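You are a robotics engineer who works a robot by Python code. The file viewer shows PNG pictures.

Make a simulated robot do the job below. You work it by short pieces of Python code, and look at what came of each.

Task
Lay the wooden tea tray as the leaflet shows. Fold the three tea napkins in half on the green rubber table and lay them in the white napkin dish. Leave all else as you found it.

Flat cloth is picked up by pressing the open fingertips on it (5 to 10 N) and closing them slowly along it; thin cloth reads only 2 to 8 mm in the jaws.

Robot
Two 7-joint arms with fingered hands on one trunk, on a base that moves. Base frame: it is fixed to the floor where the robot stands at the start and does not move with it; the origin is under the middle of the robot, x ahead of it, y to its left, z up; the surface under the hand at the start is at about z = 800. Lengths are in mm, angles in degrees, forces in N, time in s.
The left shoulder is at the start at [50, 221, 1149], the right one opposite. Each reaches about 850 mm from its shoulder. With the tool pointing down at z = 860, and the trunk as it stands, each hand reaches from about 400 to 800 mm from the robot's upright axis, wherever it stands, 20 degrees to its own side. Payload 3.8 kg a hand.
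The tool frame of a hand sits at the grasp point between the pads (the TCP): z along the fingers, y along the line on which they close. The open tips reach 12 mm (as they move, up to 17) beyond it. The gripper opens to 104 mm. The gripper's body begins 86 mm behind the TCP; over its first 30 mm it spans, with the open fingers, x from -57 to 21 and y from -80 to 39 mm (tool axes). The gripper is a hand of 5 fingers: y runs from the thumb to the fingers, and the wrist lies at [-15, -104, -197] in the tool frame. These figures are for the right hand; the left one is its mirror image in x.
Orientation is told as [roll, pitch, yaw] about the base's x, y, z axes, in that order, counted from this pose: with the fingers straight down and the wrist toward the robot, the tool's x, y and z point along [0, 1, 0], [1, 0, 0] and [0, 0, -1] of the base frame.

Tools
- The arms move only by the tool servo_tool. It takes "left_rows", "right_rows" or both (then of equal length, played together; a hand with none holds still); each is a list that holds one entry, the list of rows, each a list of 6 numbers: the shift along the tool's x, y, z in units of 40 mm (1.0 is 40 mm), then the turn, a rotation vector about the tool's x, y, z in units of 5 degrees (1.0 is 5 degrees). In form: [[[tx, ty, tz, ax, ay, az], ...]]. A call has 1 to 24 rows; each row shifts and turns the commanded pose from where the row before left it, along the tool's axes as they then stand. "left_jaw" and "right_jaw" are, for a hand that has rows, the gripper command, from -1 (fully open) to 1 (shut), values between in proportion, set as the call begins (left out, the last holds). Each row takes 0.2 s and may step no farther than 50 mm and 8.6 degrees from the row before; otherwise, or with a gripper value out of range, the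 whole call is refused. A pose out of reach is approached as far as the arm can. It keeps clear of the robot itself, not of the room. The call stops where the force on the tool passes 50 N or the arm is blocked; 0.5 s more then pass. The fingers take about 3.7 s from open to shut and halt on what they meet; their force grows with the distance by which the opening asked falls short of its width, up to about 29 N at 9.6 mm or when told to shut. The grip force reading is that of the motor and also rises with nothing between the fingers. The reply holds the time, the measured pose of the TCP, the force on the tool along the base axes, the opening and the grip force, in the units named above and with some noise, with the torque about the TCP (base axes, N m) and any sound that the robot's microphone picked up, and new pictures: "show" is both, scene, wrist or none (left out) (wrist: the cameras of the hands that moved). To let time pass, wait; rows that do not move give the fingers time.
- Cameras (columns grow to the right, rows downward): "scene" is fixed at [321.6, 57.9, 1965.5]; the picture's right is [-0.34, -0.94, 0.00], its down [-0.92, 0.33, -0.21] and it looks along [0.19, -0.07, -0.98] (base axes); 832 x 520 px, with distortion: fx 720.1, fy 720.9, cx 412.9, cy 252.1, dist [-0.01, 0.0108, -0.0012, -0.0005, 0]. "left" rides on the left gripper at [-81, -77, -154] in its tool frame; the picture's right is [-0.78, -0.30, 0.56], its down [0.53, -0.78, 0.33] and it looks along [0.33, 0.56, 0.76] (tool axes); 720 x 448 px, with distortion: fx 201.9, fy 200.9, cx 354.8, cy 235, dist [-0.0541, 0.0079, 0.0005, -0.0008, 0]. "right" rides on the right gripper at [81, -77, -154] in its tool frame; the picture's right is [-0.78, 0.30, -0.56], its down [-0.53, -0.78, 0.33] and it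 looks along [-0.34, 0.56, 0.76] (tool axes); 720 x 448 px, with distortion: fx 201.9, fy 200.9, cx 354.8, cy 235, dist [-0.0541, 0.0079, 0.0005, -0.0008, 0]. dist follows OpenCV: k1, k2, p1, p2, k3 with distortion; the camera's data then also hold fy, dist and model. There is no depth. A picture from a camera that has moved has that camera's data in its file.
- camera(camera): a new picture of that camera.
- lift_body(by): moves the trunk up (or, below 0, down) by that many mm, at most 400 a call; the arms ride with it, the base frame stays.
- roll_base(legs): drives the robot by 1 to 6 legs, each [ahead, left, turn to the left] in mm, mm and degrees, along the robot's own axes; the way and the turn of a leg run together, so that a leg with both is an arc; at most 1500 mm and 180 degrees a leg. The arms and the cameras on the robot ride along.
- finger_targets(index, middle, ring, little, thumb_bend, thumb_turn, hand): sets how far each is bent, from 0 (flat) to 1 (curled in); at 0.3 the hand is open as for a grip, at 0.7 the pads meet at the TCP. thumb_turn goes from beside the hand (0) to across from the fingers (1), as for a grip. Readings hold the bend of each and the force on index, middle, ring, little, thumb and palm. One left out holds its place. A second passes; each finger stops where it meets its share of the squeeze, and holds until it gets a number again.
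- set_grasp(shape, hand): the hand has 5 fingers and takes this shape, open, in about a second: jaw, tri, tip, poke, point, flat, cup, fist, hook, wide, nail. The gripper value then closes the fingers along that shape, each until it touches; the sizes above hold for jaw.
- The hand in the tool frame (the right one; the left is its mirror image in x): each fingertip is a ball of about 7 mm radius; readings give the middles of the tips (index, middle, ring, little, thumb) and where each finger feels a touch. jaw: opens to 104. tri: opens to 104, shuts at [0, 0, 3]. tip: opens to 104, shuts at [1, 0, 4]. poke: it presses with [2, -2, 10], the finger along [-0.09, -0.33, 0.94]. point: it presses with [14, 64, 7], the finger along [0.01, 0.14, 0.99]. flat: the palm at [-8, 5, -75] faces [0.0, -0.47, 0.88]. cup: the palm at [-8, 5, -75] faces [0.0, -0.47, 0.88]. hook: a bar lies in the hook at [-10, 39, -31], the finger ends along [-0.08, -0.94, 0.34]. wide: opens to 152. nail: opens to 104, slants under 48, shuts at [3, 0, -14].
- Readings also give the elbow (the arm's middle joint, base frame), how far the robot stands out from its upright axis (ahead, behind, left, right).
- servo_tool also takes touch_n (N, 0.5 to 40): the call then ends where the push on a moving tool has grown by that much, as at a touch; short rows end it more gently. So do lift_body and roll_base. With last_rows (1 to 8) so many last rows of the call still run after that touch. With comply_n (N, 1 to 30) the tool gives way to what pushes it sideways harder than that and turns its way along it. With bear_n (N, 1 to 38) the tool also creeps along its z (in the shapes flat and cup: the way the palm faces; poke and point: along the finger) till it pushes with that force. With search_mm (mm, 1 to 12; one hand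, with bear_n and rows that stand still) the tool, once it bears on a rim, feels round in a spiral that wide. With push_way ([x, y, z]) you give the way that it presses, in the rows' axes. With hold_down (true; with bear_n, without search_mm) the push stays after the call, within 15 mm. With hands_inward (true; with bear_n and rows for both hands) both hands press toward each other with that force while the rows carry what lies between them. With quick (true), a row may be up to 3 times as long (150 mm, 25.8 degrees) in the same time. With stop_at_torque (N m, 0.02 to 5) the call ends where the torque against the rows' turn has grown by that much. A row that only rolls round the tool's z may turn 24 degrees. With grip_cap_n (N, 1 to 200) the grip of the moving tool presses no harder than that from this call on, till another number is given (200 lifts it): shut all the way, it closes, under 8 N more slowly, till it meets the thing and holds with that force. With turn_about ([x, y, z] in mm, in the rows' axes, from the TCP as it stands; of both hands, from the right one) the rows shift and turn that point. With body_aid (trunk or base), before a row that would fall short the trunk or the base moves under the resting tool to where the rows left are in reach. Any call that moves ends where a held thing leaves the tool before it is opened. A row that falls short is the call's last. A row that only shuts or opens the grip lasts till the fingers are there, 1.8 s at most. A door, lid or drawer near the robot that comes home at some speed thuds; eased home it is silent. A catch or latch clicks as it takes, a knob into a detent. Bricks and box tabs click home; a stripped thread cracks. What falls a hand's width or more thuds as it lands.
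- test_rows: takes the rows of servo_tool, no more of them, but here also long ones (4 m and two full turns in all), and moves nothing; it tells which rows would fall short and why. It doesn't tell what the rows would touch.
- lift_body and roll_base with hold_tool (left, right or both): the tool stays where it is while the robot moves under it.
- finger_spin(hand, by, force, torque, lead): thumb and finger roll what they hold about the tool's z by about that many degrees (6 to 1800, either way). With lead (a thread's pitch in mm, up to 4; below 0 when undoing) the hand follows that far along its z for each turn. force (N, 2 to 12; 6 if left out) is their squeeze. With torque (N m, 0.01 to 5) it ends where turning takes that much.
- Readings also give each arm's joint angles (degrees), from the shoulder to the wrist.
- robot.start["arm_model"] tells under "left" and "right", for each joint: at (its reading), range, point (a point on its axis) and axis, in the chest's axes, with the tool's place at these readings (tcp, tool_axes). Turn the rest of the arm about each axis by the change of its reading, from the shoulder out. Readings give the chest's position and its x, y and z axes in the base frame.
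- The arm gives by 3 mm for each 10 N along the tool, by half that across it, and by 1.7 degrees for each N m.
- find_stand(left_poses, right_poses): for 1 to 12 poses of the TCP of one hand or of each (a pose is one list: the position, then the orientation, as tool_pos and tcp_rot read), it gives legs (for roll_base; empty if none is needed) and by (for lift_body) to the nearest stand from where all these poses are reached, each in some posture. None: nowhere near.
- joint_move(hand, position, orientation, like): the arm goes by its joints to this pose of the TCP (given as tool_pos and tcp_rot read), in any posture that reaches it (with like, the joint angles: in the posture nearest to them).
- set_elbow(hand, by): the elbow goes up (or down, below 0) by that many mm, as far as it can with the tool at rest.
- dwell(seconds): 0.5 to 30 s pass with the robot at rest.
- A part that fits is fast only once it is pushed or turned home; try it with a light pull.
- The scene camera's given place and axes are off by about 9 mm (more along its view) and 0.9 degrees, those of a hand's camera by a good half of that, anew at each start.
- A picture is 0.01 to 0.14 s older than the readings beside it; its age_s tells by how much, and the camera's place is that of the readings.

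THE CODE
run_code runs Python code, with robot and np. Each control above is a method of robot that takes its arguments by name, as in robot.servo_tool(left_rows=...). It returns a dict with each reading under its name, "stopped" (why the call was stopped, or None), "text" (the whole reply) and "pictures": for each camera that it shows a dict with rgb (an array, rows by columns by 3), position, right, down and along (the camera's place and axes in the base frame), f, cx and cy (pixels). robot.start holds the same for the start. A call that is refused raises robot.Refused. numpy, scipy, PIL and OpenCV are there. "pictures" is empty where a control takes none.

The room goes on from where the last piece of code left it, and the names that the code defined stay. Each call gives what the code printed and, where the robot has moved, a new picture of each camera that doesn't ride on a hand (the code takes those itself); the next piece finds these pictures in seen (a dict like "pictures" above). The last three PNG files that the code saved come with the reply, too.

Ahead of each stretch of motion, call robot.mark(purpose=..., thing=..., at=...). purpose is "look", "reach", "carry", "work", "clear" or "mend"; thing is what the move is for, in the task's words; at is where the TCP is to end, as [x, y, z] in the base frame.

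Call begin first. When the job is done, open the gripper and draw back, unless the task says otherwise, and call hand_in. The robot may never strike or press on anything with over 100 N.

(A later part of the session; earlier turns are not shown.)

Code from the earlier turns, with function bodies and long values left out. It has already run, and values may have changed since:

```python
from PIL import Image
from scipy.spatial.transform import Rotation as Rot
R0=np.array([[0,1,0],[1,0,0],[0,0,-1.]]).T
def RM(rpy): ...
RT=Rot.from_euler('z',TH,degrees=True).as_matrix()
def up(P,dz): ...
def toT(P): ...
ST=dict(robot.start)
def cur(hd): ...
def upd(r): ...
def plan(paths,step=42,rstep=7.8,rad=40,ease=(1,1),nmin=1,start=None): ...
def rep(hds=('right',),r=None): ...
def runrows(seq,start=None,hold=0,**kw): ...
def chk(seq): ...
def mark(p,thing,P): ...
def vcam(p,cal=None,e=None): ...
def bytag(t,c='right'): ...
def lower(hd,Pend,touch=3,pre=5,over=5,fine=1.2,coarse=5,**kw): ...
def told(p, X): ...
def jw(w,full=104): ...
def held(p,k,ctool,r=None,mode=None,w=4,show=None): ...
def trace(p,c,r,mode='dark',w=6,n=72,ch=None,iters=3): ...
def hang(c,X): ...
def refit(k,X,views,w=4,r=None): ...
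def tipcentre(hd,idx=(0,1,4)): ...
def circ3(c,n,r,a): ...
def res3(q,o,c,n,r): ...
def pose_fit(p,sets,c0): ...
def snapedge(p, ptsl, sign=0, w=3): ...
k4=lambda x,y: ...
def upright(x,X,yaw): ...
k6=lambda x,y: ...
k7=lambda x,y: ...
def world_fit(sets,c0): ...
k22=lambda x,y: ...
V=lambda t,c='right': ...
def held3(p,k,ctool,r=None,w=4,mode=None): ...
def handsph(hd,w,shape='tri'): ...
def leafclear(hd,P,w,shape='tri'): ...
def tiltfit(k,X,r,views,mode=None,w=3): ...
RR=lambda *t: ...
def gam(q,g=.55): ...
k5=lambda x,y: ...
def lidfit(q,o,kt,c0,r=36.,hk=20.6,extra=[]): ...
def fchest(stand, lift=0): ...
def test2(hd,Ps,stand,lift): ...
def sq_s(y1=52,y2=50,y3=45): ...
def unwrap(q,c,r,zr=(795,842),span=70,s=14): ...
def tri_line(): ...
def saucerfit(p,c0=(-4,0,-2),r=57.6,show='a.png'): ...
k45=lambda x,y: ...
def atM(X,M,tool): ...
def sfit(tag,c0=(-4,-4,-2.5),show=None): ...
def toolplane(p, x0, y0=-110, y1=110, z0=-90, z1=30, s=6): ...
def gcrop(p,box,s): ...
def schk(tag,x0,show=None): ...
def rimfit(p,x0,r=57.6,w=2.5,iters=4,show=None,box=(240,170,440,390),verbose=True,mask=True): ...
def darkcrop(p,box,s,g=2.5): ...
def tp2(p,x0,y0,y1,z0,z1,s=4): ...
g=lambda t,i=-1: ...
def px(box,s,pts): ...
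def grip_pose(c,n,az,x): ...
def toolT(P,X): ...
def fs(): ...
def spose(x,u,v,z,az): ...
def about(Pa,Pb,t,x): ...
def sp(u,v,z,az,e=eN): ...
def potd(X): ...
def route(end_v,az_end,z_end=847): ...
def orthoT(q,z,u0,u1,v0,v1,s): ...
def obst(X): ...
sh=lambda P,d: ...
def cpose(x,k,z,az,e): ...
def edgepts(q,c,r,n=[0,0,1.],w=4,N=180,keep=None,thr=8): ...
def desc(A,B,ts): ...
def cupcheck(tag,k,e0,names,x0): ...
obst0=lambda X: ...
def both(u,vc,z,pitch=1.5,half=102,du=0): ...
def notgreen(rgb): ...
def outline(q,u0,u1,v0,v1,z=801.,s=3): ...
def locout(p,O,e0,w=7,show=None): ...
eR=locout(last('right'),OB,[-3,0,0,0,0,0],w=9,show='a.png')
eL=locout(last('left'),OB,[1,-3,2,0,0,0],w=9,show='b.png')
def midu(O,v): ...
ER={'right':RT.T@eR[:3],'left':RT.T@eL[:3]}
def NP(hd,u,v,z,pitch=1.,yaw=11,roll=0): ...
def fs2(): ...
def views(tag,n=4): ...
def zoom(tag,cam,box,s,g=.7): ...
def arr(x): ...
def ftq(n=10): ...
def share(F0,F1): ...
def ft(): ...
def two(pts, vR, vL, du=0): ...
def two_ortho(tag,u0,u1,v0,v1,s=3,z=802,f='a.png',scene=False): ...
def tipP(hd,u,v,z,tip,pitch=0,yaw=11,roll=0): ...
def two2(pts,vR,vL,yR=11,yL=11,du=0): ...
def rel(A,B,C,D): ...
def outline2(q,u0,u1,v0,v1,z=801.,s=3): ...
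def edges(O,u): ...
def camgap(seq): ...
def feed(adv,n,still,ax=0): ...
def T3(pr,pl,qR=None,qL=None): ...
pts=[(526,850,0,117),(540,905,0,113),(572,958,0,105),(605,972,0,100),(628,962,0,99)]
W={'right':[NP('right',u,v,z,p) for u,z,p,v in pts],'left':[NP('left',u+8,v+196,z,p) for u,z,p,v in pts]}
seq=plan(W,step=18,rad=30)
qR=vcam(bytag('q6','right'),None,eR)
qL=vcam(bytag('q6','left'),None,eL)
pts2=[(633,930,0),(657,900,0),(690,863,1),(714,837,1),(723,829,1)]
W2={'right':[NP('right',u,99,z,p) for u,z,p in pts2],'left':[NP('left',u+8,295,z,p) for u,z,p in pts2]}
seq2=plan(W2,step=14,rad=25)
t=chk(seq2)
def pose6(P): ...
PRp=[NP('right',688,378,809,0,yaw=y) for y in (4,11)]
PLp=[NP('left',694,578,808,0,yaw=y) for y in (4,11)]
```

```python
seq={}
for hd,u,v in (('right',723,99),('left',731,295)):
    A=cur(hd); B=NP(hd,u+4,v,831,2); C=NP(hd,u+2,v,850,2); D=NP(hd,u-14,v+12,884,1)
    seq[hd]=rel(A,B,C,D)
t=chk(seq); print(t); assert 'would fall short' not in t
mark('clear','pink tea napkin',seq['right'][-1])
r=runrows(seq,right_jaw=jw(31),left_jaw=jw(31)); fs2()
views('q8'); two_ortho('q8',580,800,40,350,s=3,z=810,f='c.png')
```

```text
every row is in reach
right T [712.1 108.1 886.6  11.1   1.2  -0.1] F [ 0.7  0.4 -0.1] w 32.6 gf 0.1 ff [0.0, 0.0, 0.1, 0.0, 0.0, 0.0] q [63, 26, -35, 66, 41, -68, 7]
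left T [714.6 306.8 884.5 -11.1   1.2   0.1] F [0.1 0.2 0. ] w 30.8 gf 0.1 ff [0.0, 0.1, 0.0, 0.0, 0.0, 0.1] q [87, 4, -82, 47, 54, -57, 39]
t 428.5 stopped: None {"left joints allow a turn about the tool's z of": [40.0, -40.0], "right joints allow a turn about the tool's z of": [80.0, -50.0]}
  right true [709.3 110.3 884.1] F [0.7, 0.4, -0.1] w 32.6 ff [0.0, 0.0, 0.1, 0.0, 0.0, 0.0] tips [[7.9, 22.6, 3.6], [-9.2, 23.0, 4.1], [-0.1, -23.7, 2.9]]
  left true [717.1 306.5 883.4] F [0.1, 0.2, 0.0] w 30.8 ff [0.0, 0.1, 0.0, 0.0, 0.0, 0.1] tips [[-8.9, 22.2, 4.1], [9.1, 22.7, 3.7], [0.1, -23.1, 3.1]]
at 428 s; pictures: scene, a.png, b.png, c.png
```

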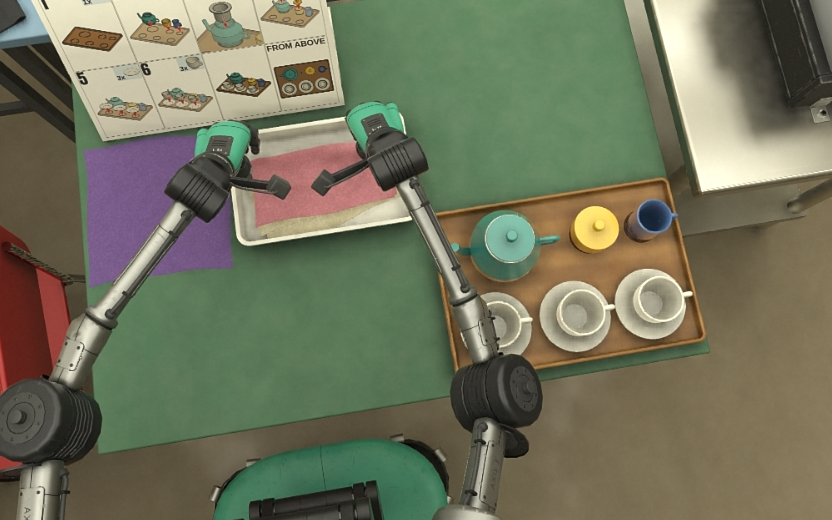

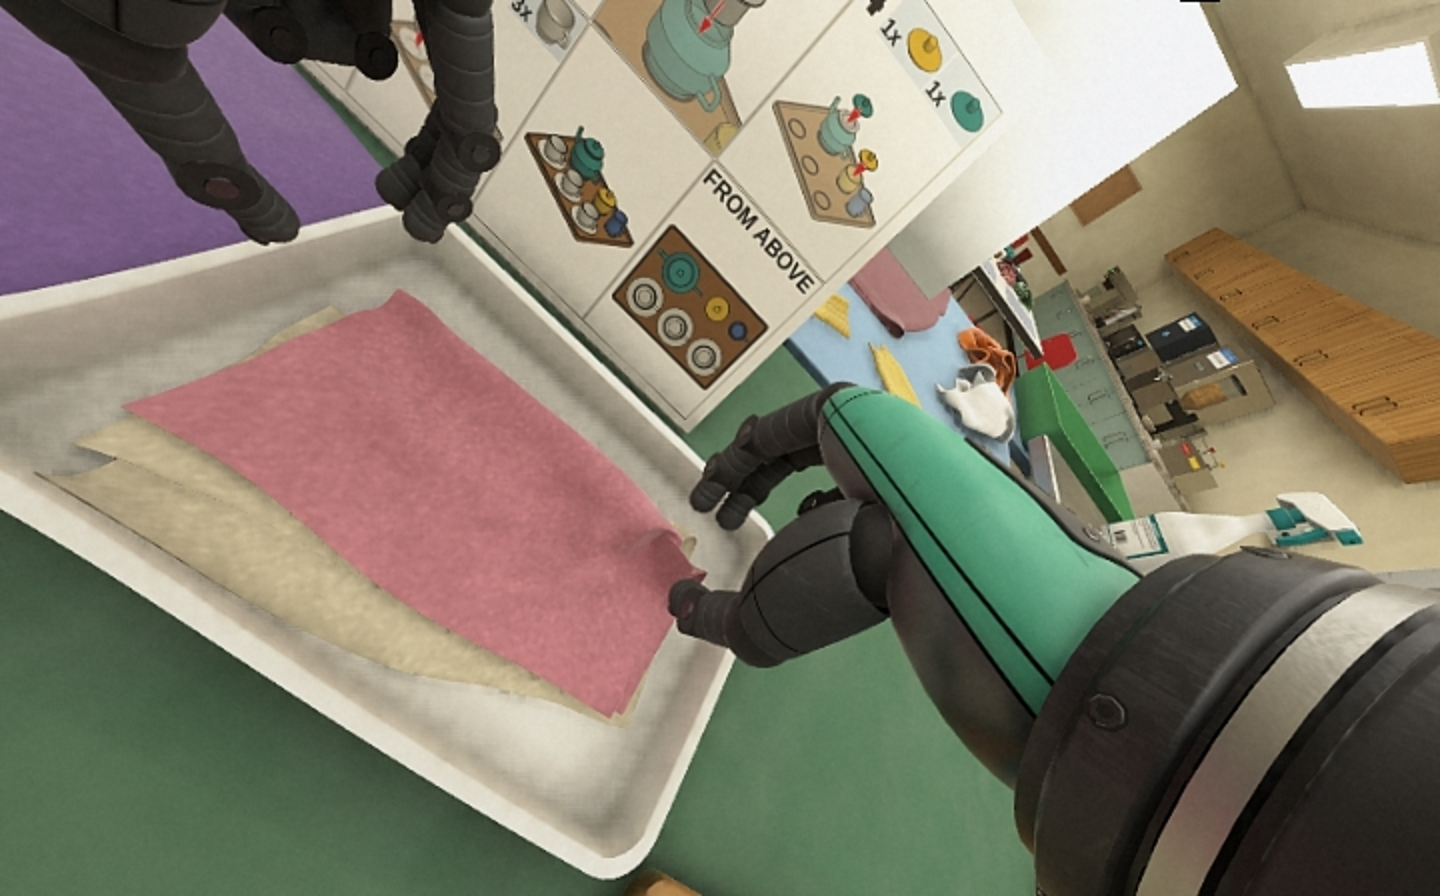

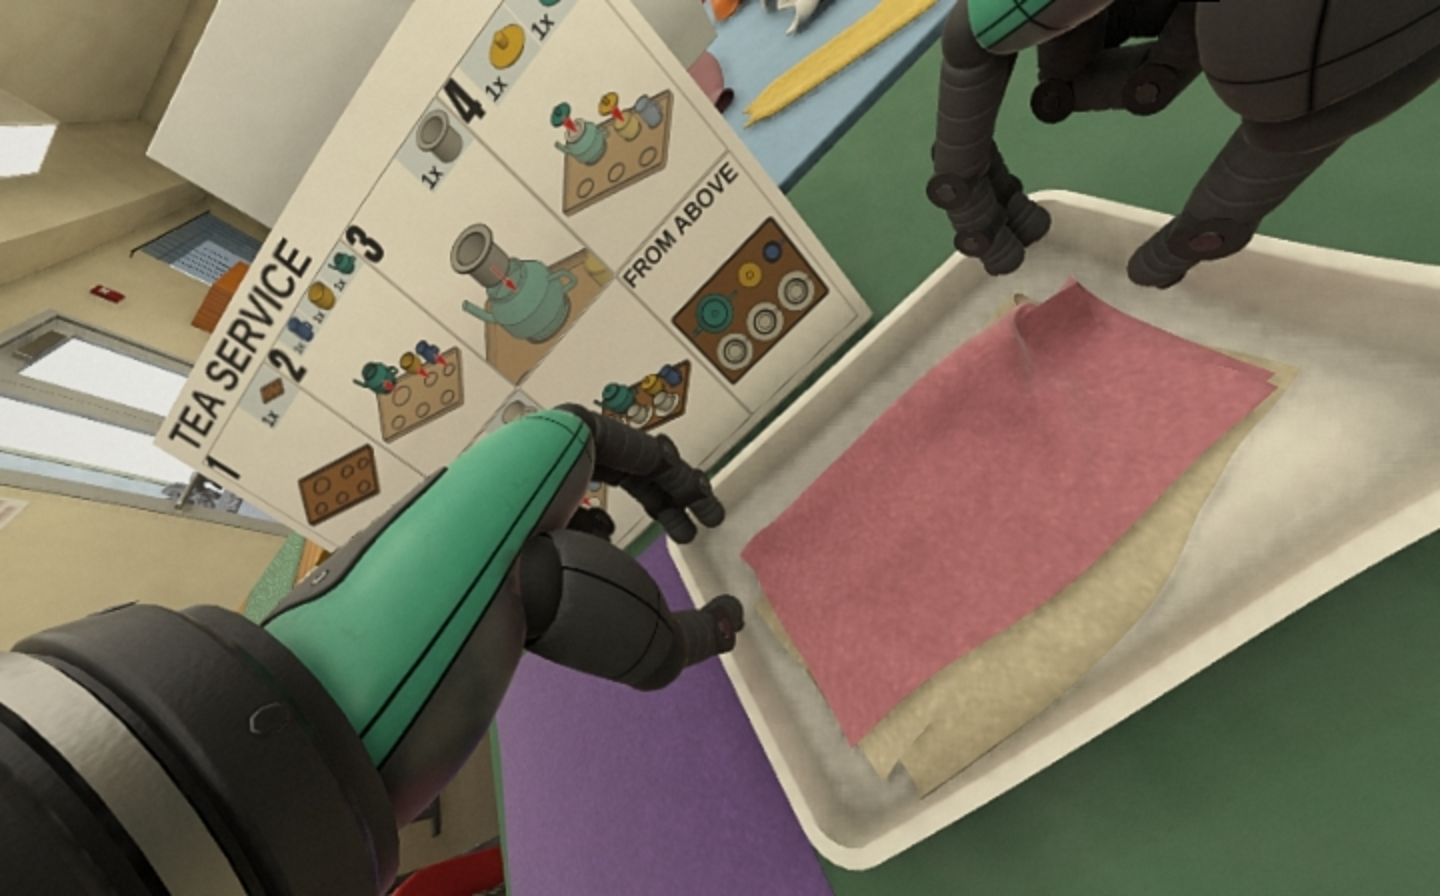

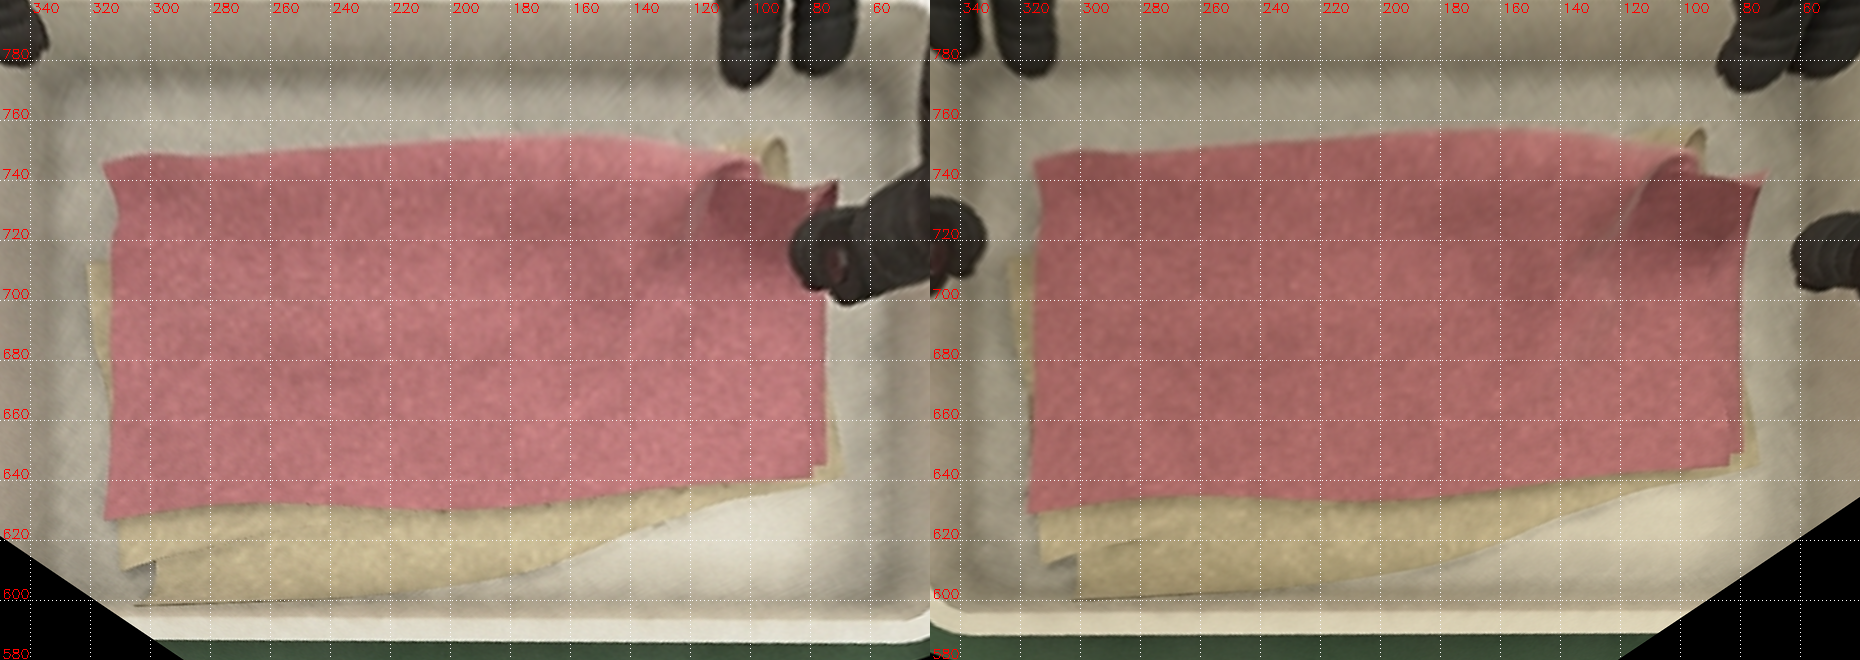

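```python
ims=[]
for tg in ['p0','p1','p2','p3']:
    try:
        two_ortho(tg,310,580,340,630,s=1.6,z=802,f='tmp.png'); ims.append(np.array(Image.open('tmp.png')))
    except Exception as e: print(tg,repr(e))
while len(ims)<4: ims.append(ims[-1]*0)
Image.fromarray(np.vstack([np.hstack(ims[:2]),np.hstack(ims[2:])])).save('a.png')
Image.fromarray(np.hstack([orthoT(vcam(bytag('q5','scene')),802,550,830,330,630,3),orthoT(vcam(bytag('q3','left'),None,eL),802,550,830,330,630,3)])).save('b.png')
import os; os.remove('tmp.png')
```

```text
p0 IndexError('list index out of range')
at 428 s; pictures: a.png, b.png
```

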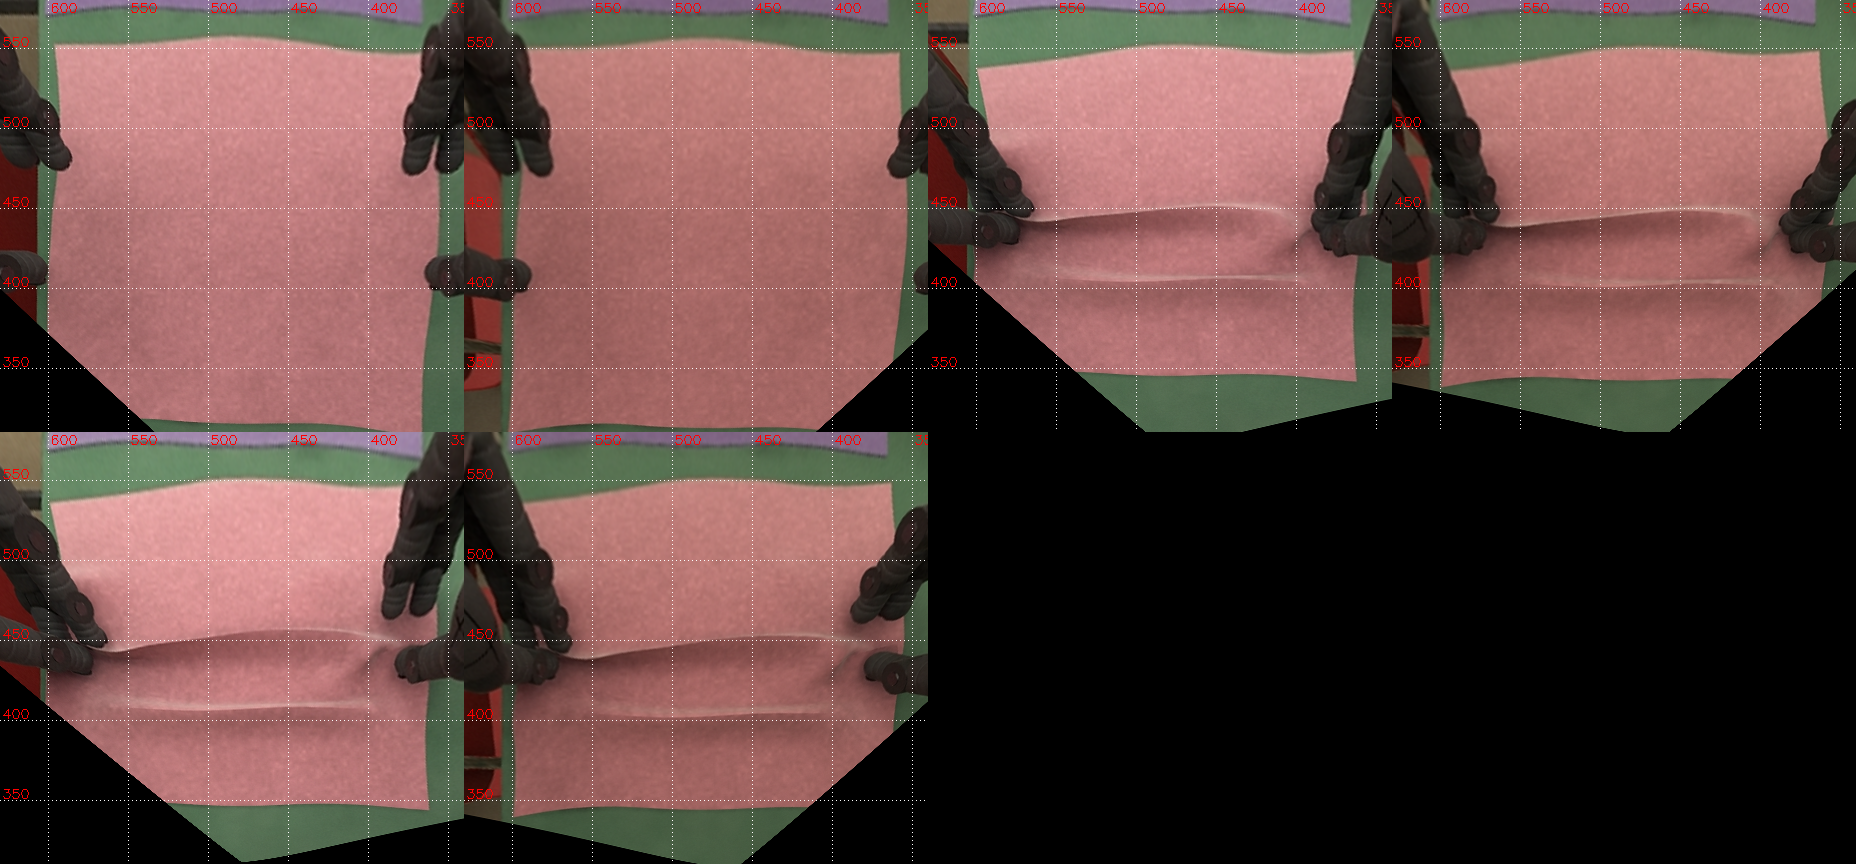

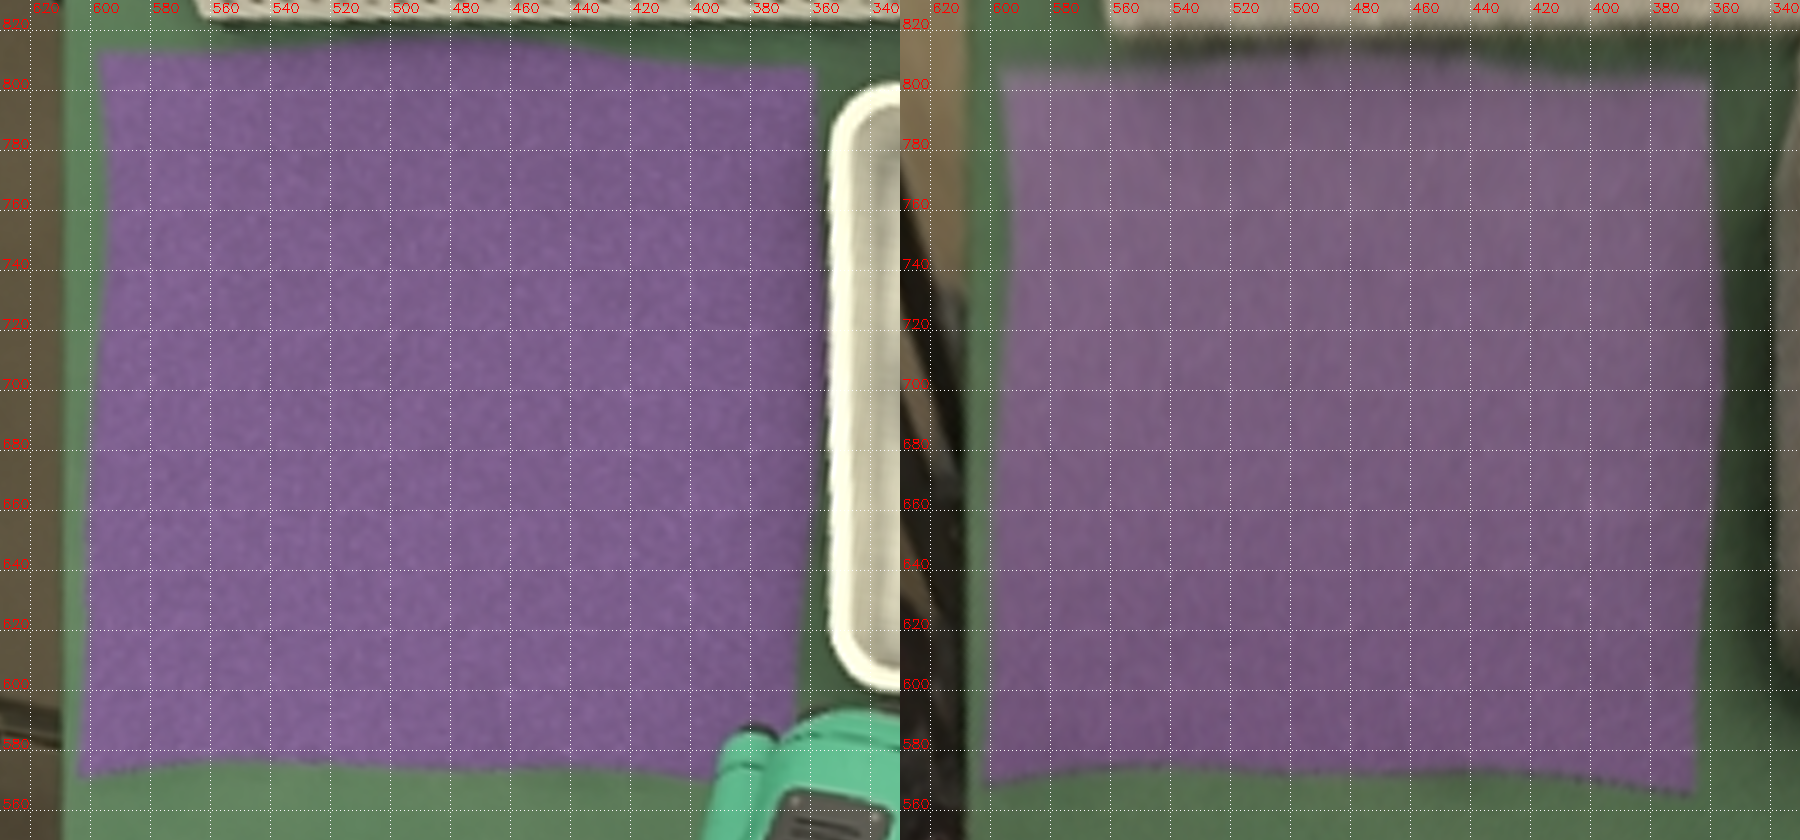

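```python
for tg in ['p1','p2','p3','p4']:
    s=bytag(tg)['st']
    for hd in ('right','left'):
        P=(np.array(s[hd+'_tool_pos']),RM(s[hd+'_tcp_rot'])); T=toT(P); T[:3]+=ER[hd]
        print(tg,hd,np.round(T,1),'w',s[hd+'_width'],'F',s[hd+'_wrist_force'],[s[hd+'_fingertips'][i] for i in (0,1,4)])
two_ortho('p1',290,580,340,630,s=3,z=802,f='a.png')
two_ortho('p2',290,580,340,630,s=3,z=802,f='b.png')
```

```text
p1 right [428.8 375.1 842.4   2.9  -0.5  -0.1] w 41.3 F [0.5, 0.6, -0.2] [[9.1, 28.4, 3.8], [-9.3, 28.4, 3.9], [-0.5, -29.1, 2.6]]
p1 left [430.5 579.4 839.4  -3.   -0.5   0.1] w 42.7 F [-0.1, 0.0, 0.5] [[-9.5, 28.5, 4.6], [9.4, 28.5, 3.6], [-0.7, -30.1, 3.5]]
p2 right [446.7 379.6 808.    4.1  -0.3   0.2] w 4.7 F [-2.5, 1.3, 4.4] [[5.5, -6.5, 0.6], [-9.1, -3.0, 0.6], [0.6, -15.4, 1.7]]
p2 left [452.1 577.1 807.7  -4.1  -0.2   0. ] w 2.9 F [-4.9, 1.1, 8.0] [[-7.4, -4.5, 2.3], [9.0, -3.8, 0.0], [-0.3, -17.9, 2.0]]
p3 right [450.2 379.3 813.2   4.2   8.   -0.4] w 15.8 F [0.6, 0.7, 0.1] [[8.0, 15.2, 4.0], [-9.1, 16.2, 4.0], [-0.5, -16.1, 3.0]]
p3 left [452.6 577.3 807.7  -4.1  -0.3  -0. ] w 0.2 F [-4.4, 1.7, 8.0] [[-7.8, -3.7, 2.0], [10.3, -7.1, 0.4], [-0.3, -17.0, 1.7]]
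p4 right [446.5 378.4 839.9   3.8   0.2   0.5] w 33.6 F [0.4, 0.5, 0.0] [[8.2, 25.4, 3.7], [-9.7, 25.0, 4.3], [0.3, -26.0, 3.0]]
p4 left [453.4 578.2 839.6  -3.6  -0.    0. ] w 0.0 F [0.0, 0.0, -0.1] [[-7.6, -3.1, 2.3], [10.7, -6.1, 0.6], [-1.0, -14.6, 2.3]]
at 428 s; pictures: a.png, b.png
```

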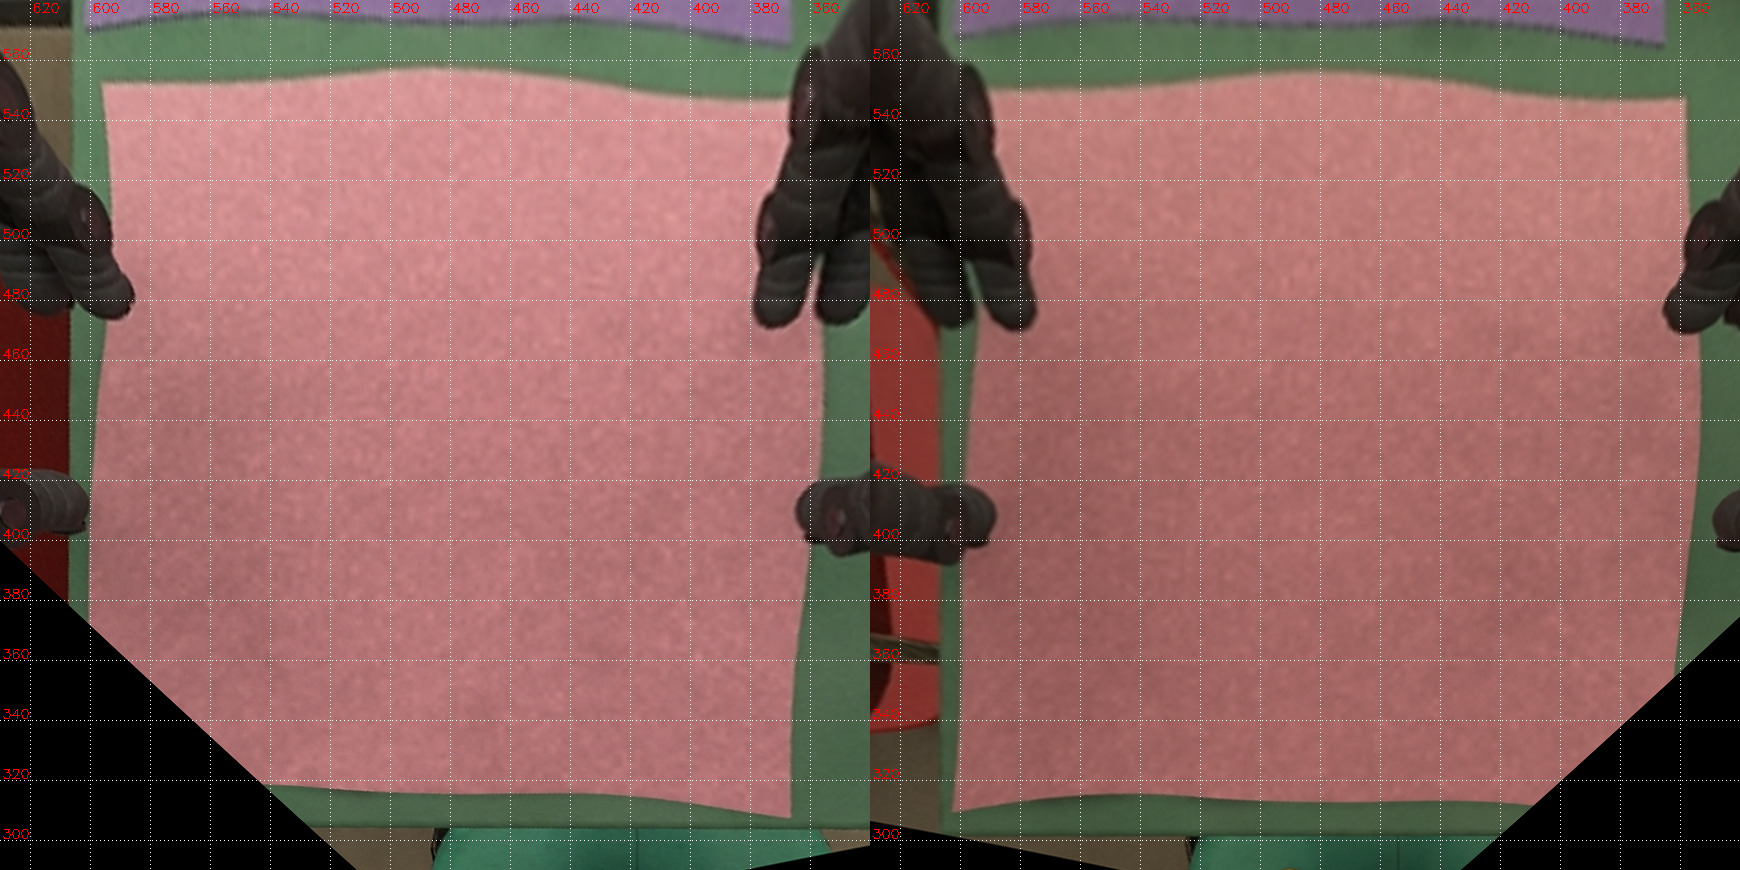

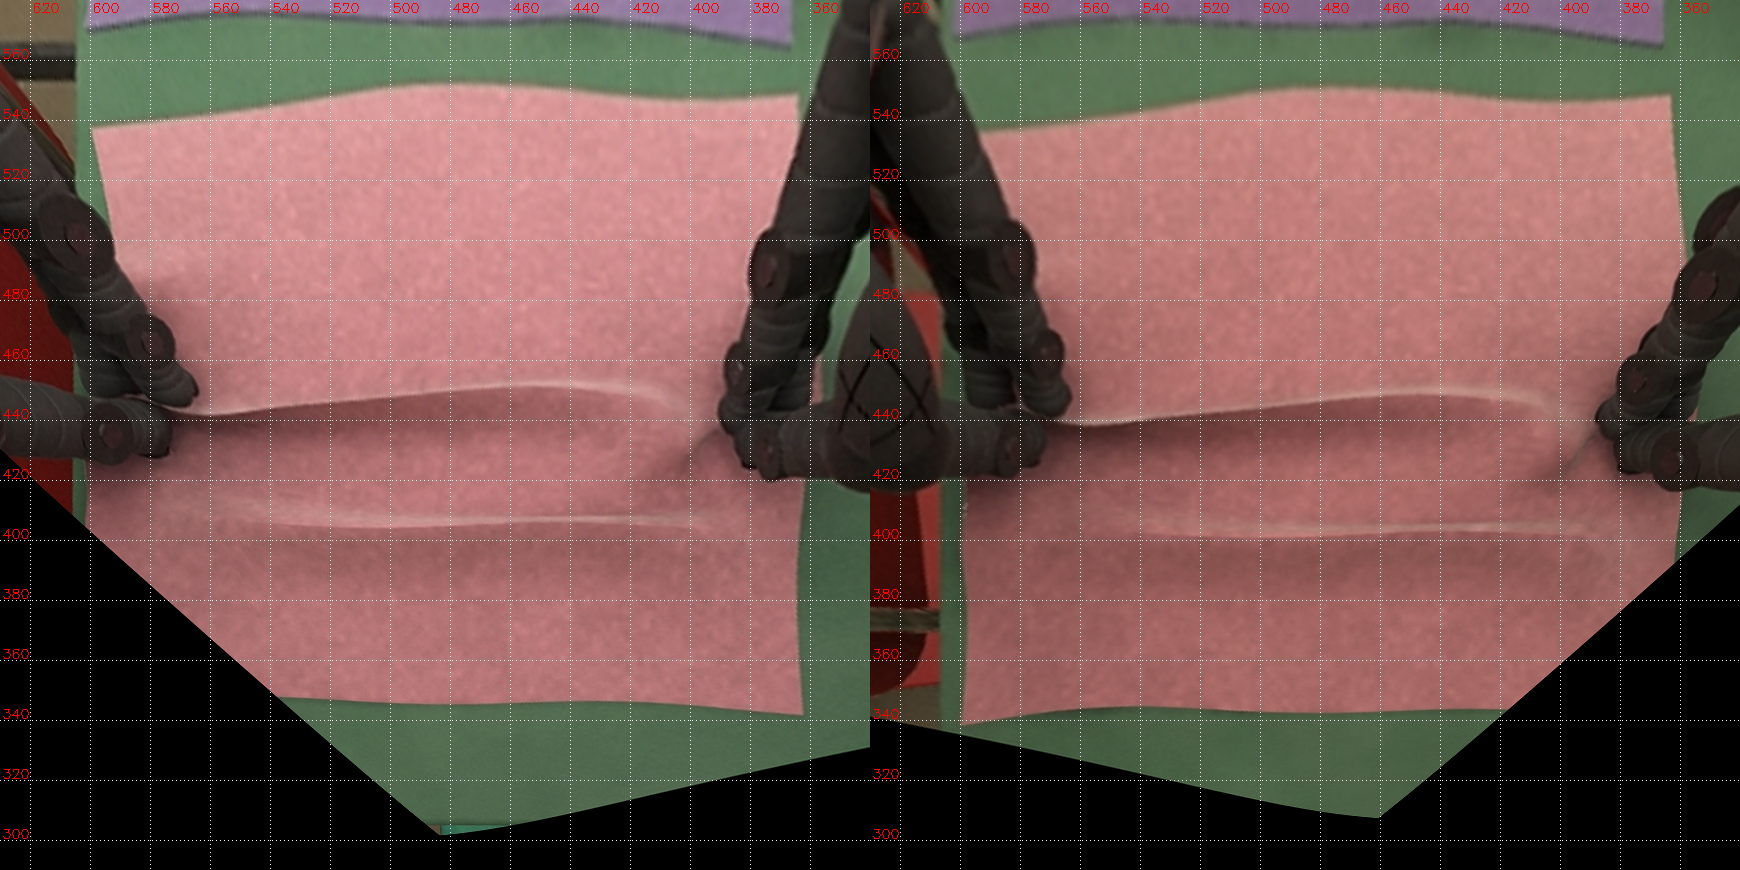

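```python
W={'right':[NP('right',694,320,880,0,yaw=9),NP('right',688,376,868,0,yaw=7),NP('right',688,379,840,0,yaw=7)],
   'left':[NP('left',699,518,880,0,yaw=9),NP('left',692,574,868,0,yaw=7),NP('left',692,577,840,0,yaw=7)]}
seq=plan(W,step=34,rad=30)
print(len(seq['right']),camgap(seq)); t=chk(seq); print(t); assert 'would fall short' not in t
print([np.round(toT(P)[:3]).tolist() for P in seq['right']])
mark('reach','purple tea napkin',NP('right',688,379,811,0,yaw=7))
r=runrows(seq); fs2()
print('elbows',[np.round(RT.T@np.array(ST[h+'_elbow'])) for h in ('right','left')])
views('r0'); two_ortho('r0',550,830,340,630,s=3,z=802,f='c.png')
```

```text
11 [68, 67, 66, 65, 64, 63, 62, 60, 57, 56, 56]
every row is in reach
[[711.0, 119.0, 886.0], [710.0, 142.0, 886.0], [707.0, 173.0, 885.0], [705.0, 205.0, 885.0], [703.0, 237.0, 884.0], [700.0, 269.0, 883.0], [698.0, 301.0, 883.0], [695.0, 333.0, 879.0], [692.0, 363.0, 871.0], [691.0, 376.0, 854.0], [691.0, 377.0, 843.0]]
right T [690.4 377.8 844.3   7.1  -0.1   0.3] F [ 0.5  0.4 -0.1] w 32.6 gf 0.0 ff [0.0, 0.0, 0.1, 0.0, 0.0, 0.1] q [72, -2, -58, 49, 27, -64, 39]
left T [689.  577.6 840.5  -7.2  -0.4  -0.1] F [-0.2  0.2  0.4] w 30.8 gf 0.1 ff [0.1, 0.2, 0.1, 0.1, 0.1, 0.1] q [79, 43, -79, 71, 62, -50, 26]
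t 431.1 stopped: None {"left joints allow a turn about the tool's z of": [50.0, -90.0], "right joints allow a turn about the tool's z of": [30.0, -50.0]}
  right true [687.7 380.  841.8] F [0.5, 0.4, -0.1] w 32.6 ff [0.0, 0.0, 0.1, 0.0, 0.0, 0.1] tips [[7.9, 22.6, 3.6], [-9.2, 23.0, 4.1], [-0.1, -23.7, 2.9]]
  left true [691.5 577.3 839.4] F [-0.2, 0.2, 0.4] w 30.8 ff [0.1, 0.2, 0.1, 0.1, 0.1, 0.1] tips [[-8.9, 22.2, 4.1], [9.1, 22.7, 3.7], [0.1, -23.1, 3.1]]
elbows [array([ 329.,  147., 1036.]), array([ 285.,  729., 1080.])]
at 431 s; pictures: scene, a.png, b.png, c.png
```

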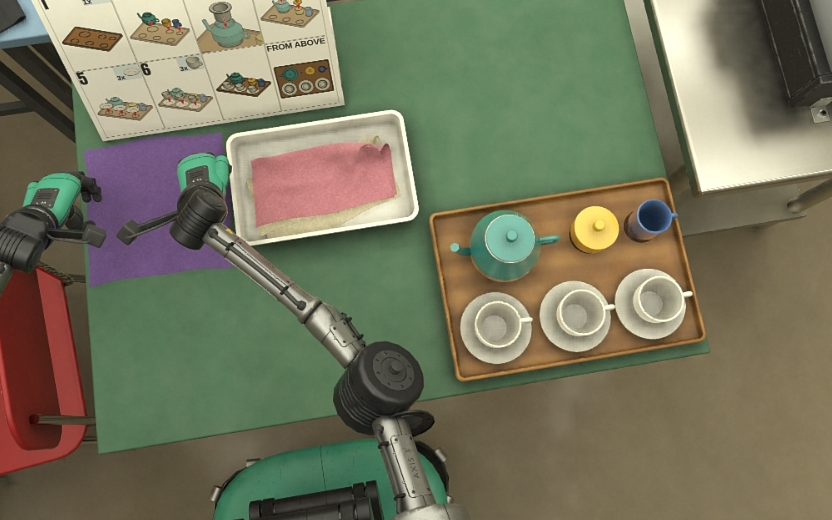

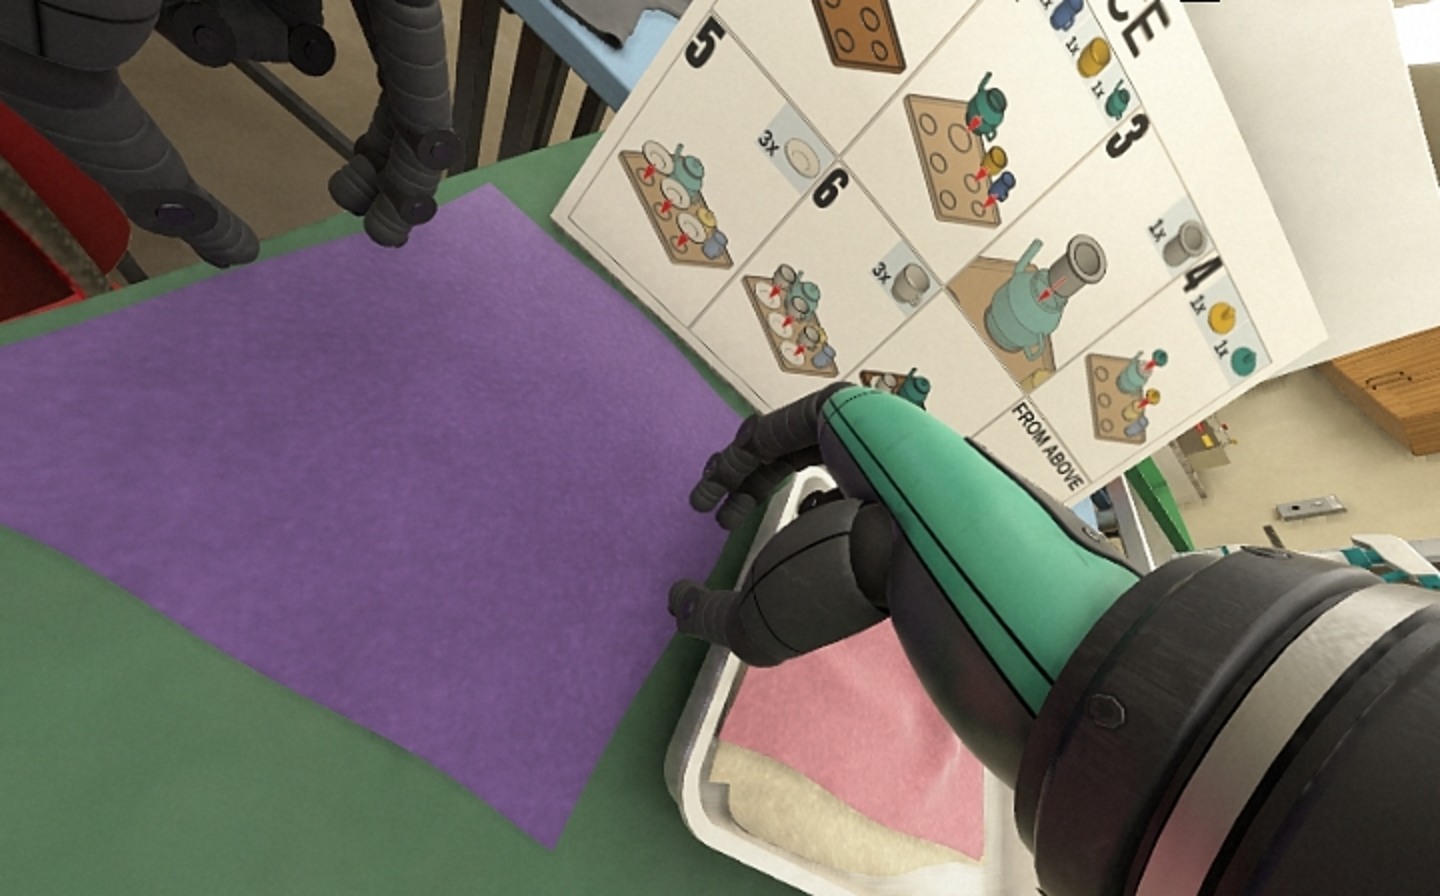

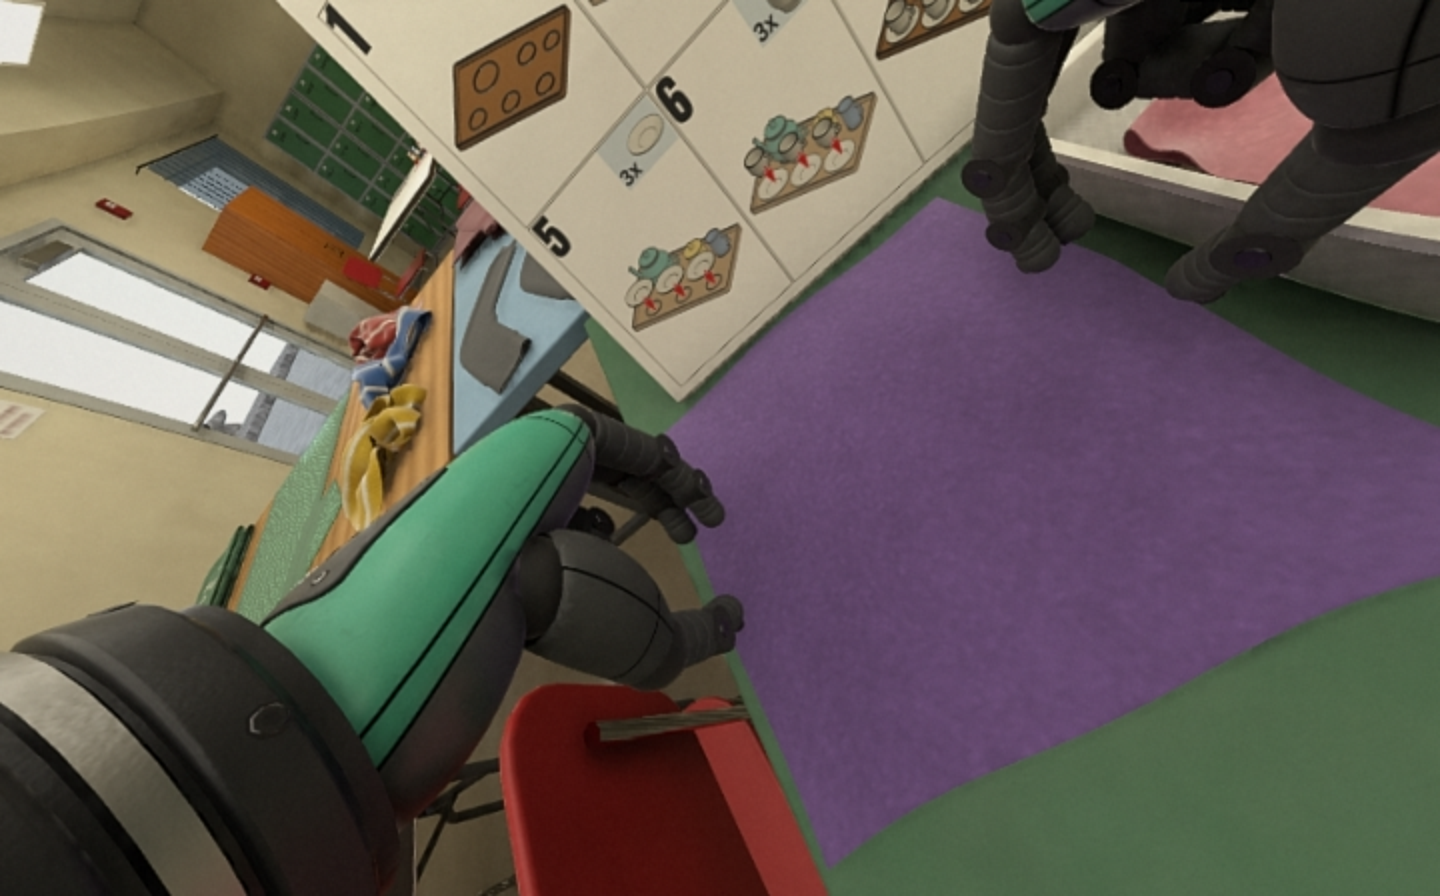

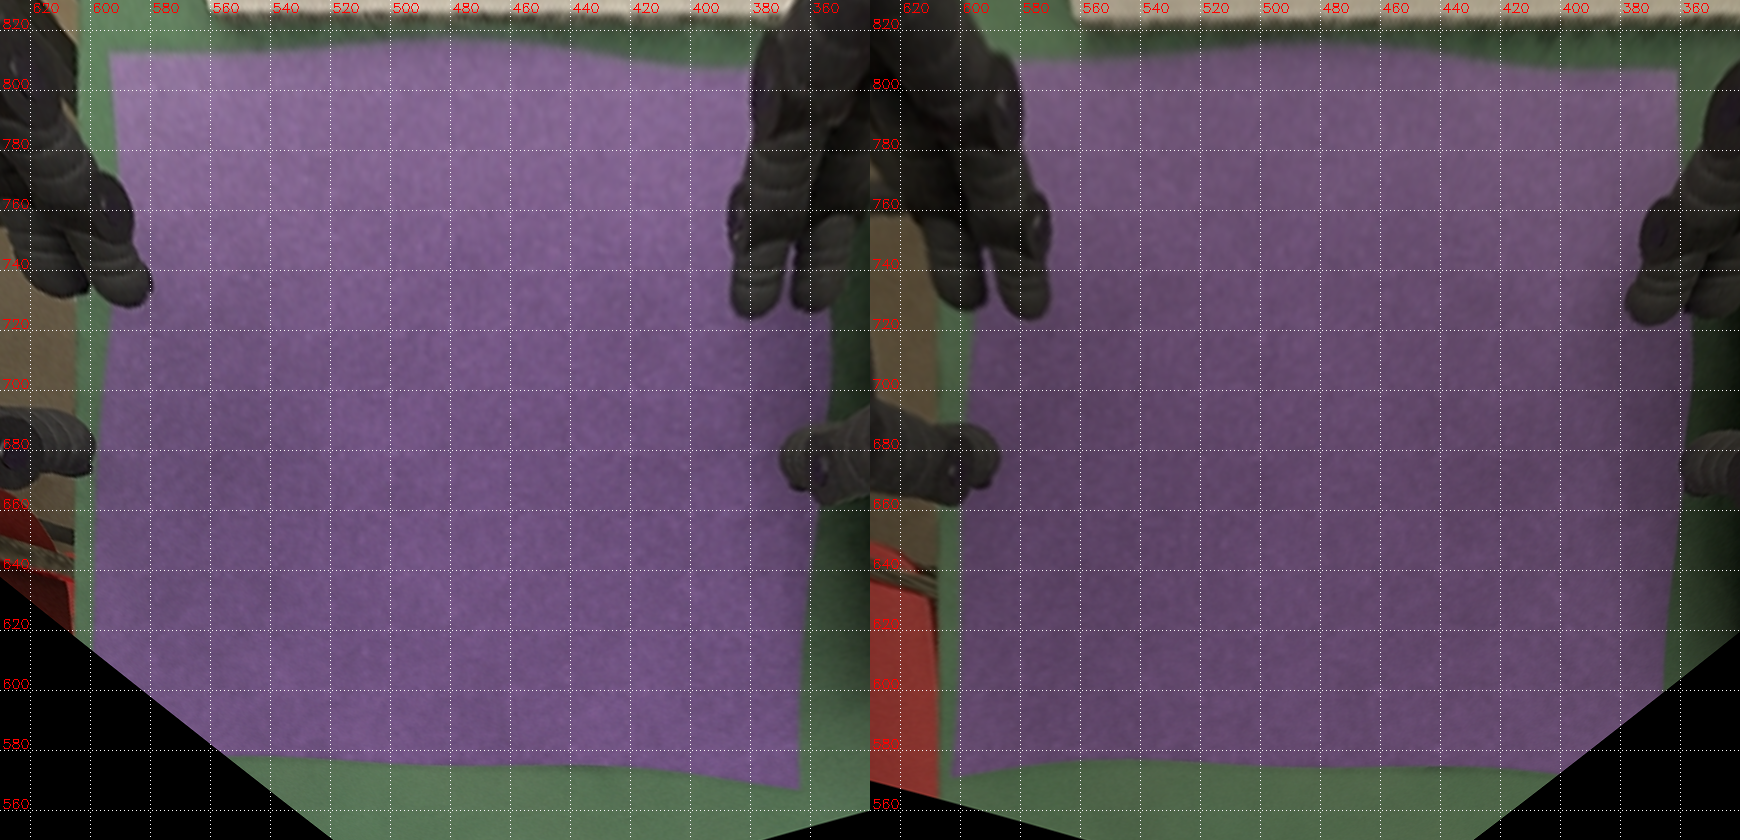

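```python
F0=ft()
W={'right':[NP('right',690,379,813.5,0,yaw=7)],'left':[NP('left',694.5,577,812.5,0,yaw=7)]}
seq=plan(W,step=10)
t=chk(seq); print(t); assert 'would fall short' not in t
r=runrows(seq)
r=upd(robot.servo_tool(right_rows=[[[0]*6]*4],left_rows=[[[0]*6]*4],bear_n=5)); rep(['right','left'],r); share(F0,ft()); fs2()
views('r1'); two_ortho('r1',550,830,340,630,s=3,z=802,f='c.png')
```

```text
every row is in reach
right T [693.5 376.2 815.3   6.5  -0.2   0.2] F [0.7 0.6 0.1] w 32.6 gf 0.2 ff [0.0, 0.1, 0.0, 0.0, 0.1, 0.1] q [75, -2, -69, 44, 34, -58, 43]
left T [692.6 577.1 813.5  -6.7   0.1  -0.2] F [0.3 0.1 0.1] w 30.8 gf 0.1 ff [0.0, 0.0, 0.1, 0.0, 0.0, 0.0] q [77, 41, -80, 68, 61, -47, 27]
t 432.6 stopped: None {"left joints allow a turn about the tool's z of": [50.0, -90.0], "right joints allow a turn about the tool's z of": [30.0, -40.0]}
right T [693.7 376.  812.7   6.6  -0.    0.2] F [ 0.7 -0.2  4.7] w 33.0 gf 0.1 ff [0.0, 0.1, 0.1, 0.1, 0.1, 0.0] q [75, -2, -69, 43, 34, -58, 43]
left T [691.9 577.5 808.9  -6.7   0.3  -0.2] F [0.  0.6 4.5] w 30.9 gf 0.2 ff [0.0, 0.1, 0.1, 0.0, 0.0, 0.1] q [77, 41, -80, 67, 60, -46, 27]
t 433.6 stopped: None {'left_mean force': [0.13, 0.15, 0.67], 'right_mean force': [0.76, 0.32, 2.14], "left joints allow a turn about the tool's z of": [50.0, -80.0], "right joints allow a turn about the tool's z of": [30.0, -40.0]}
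right F tool [-0.6  0.2 -4.8] contact x,y -7.9 -12.4 T [693.7 376.  812.7   6.6  -0.    0.2] tips [[7.9, 22.6, 3.6], [-9.2, 23.0, 4.1], [-0.1, -23.7, 2.9]]
left F tool [ 0.4  0.1 -4.1] contact x,y -7.9 -31.3 T [691.9 577.5 808.9  -6.7   0.3  -0.2] tips [[-9.9, 23.2, 3.9], [9.1, 22.7, 3.7], [0.1, -23.1, 3.1]]
  right true [690.9 378.2 810.2] F [0.7, -0.2, 4.7] w 33.0 ff [0.0, 0.1, 0.1, 0.1, 0.1, 0.0] tips [[7.9, 22.6, 3.6], [-9.2, 23.0, 4.1], [-0.1, -23.7, 2.9]]
  left true [694.5 577.2 807.8] F [0.0, 0.6, 4.5] w 30.9 ff [0.0, 0.1, 0.1, 0.0, 0.0, 0.1] tips [[-9.9, 23.2, 3.9], [9.1, 22.7, 3.7], [0.1, -23.1, 3.1]]
at 434 s; pictures: scene, a.png, b.png, c.png
```

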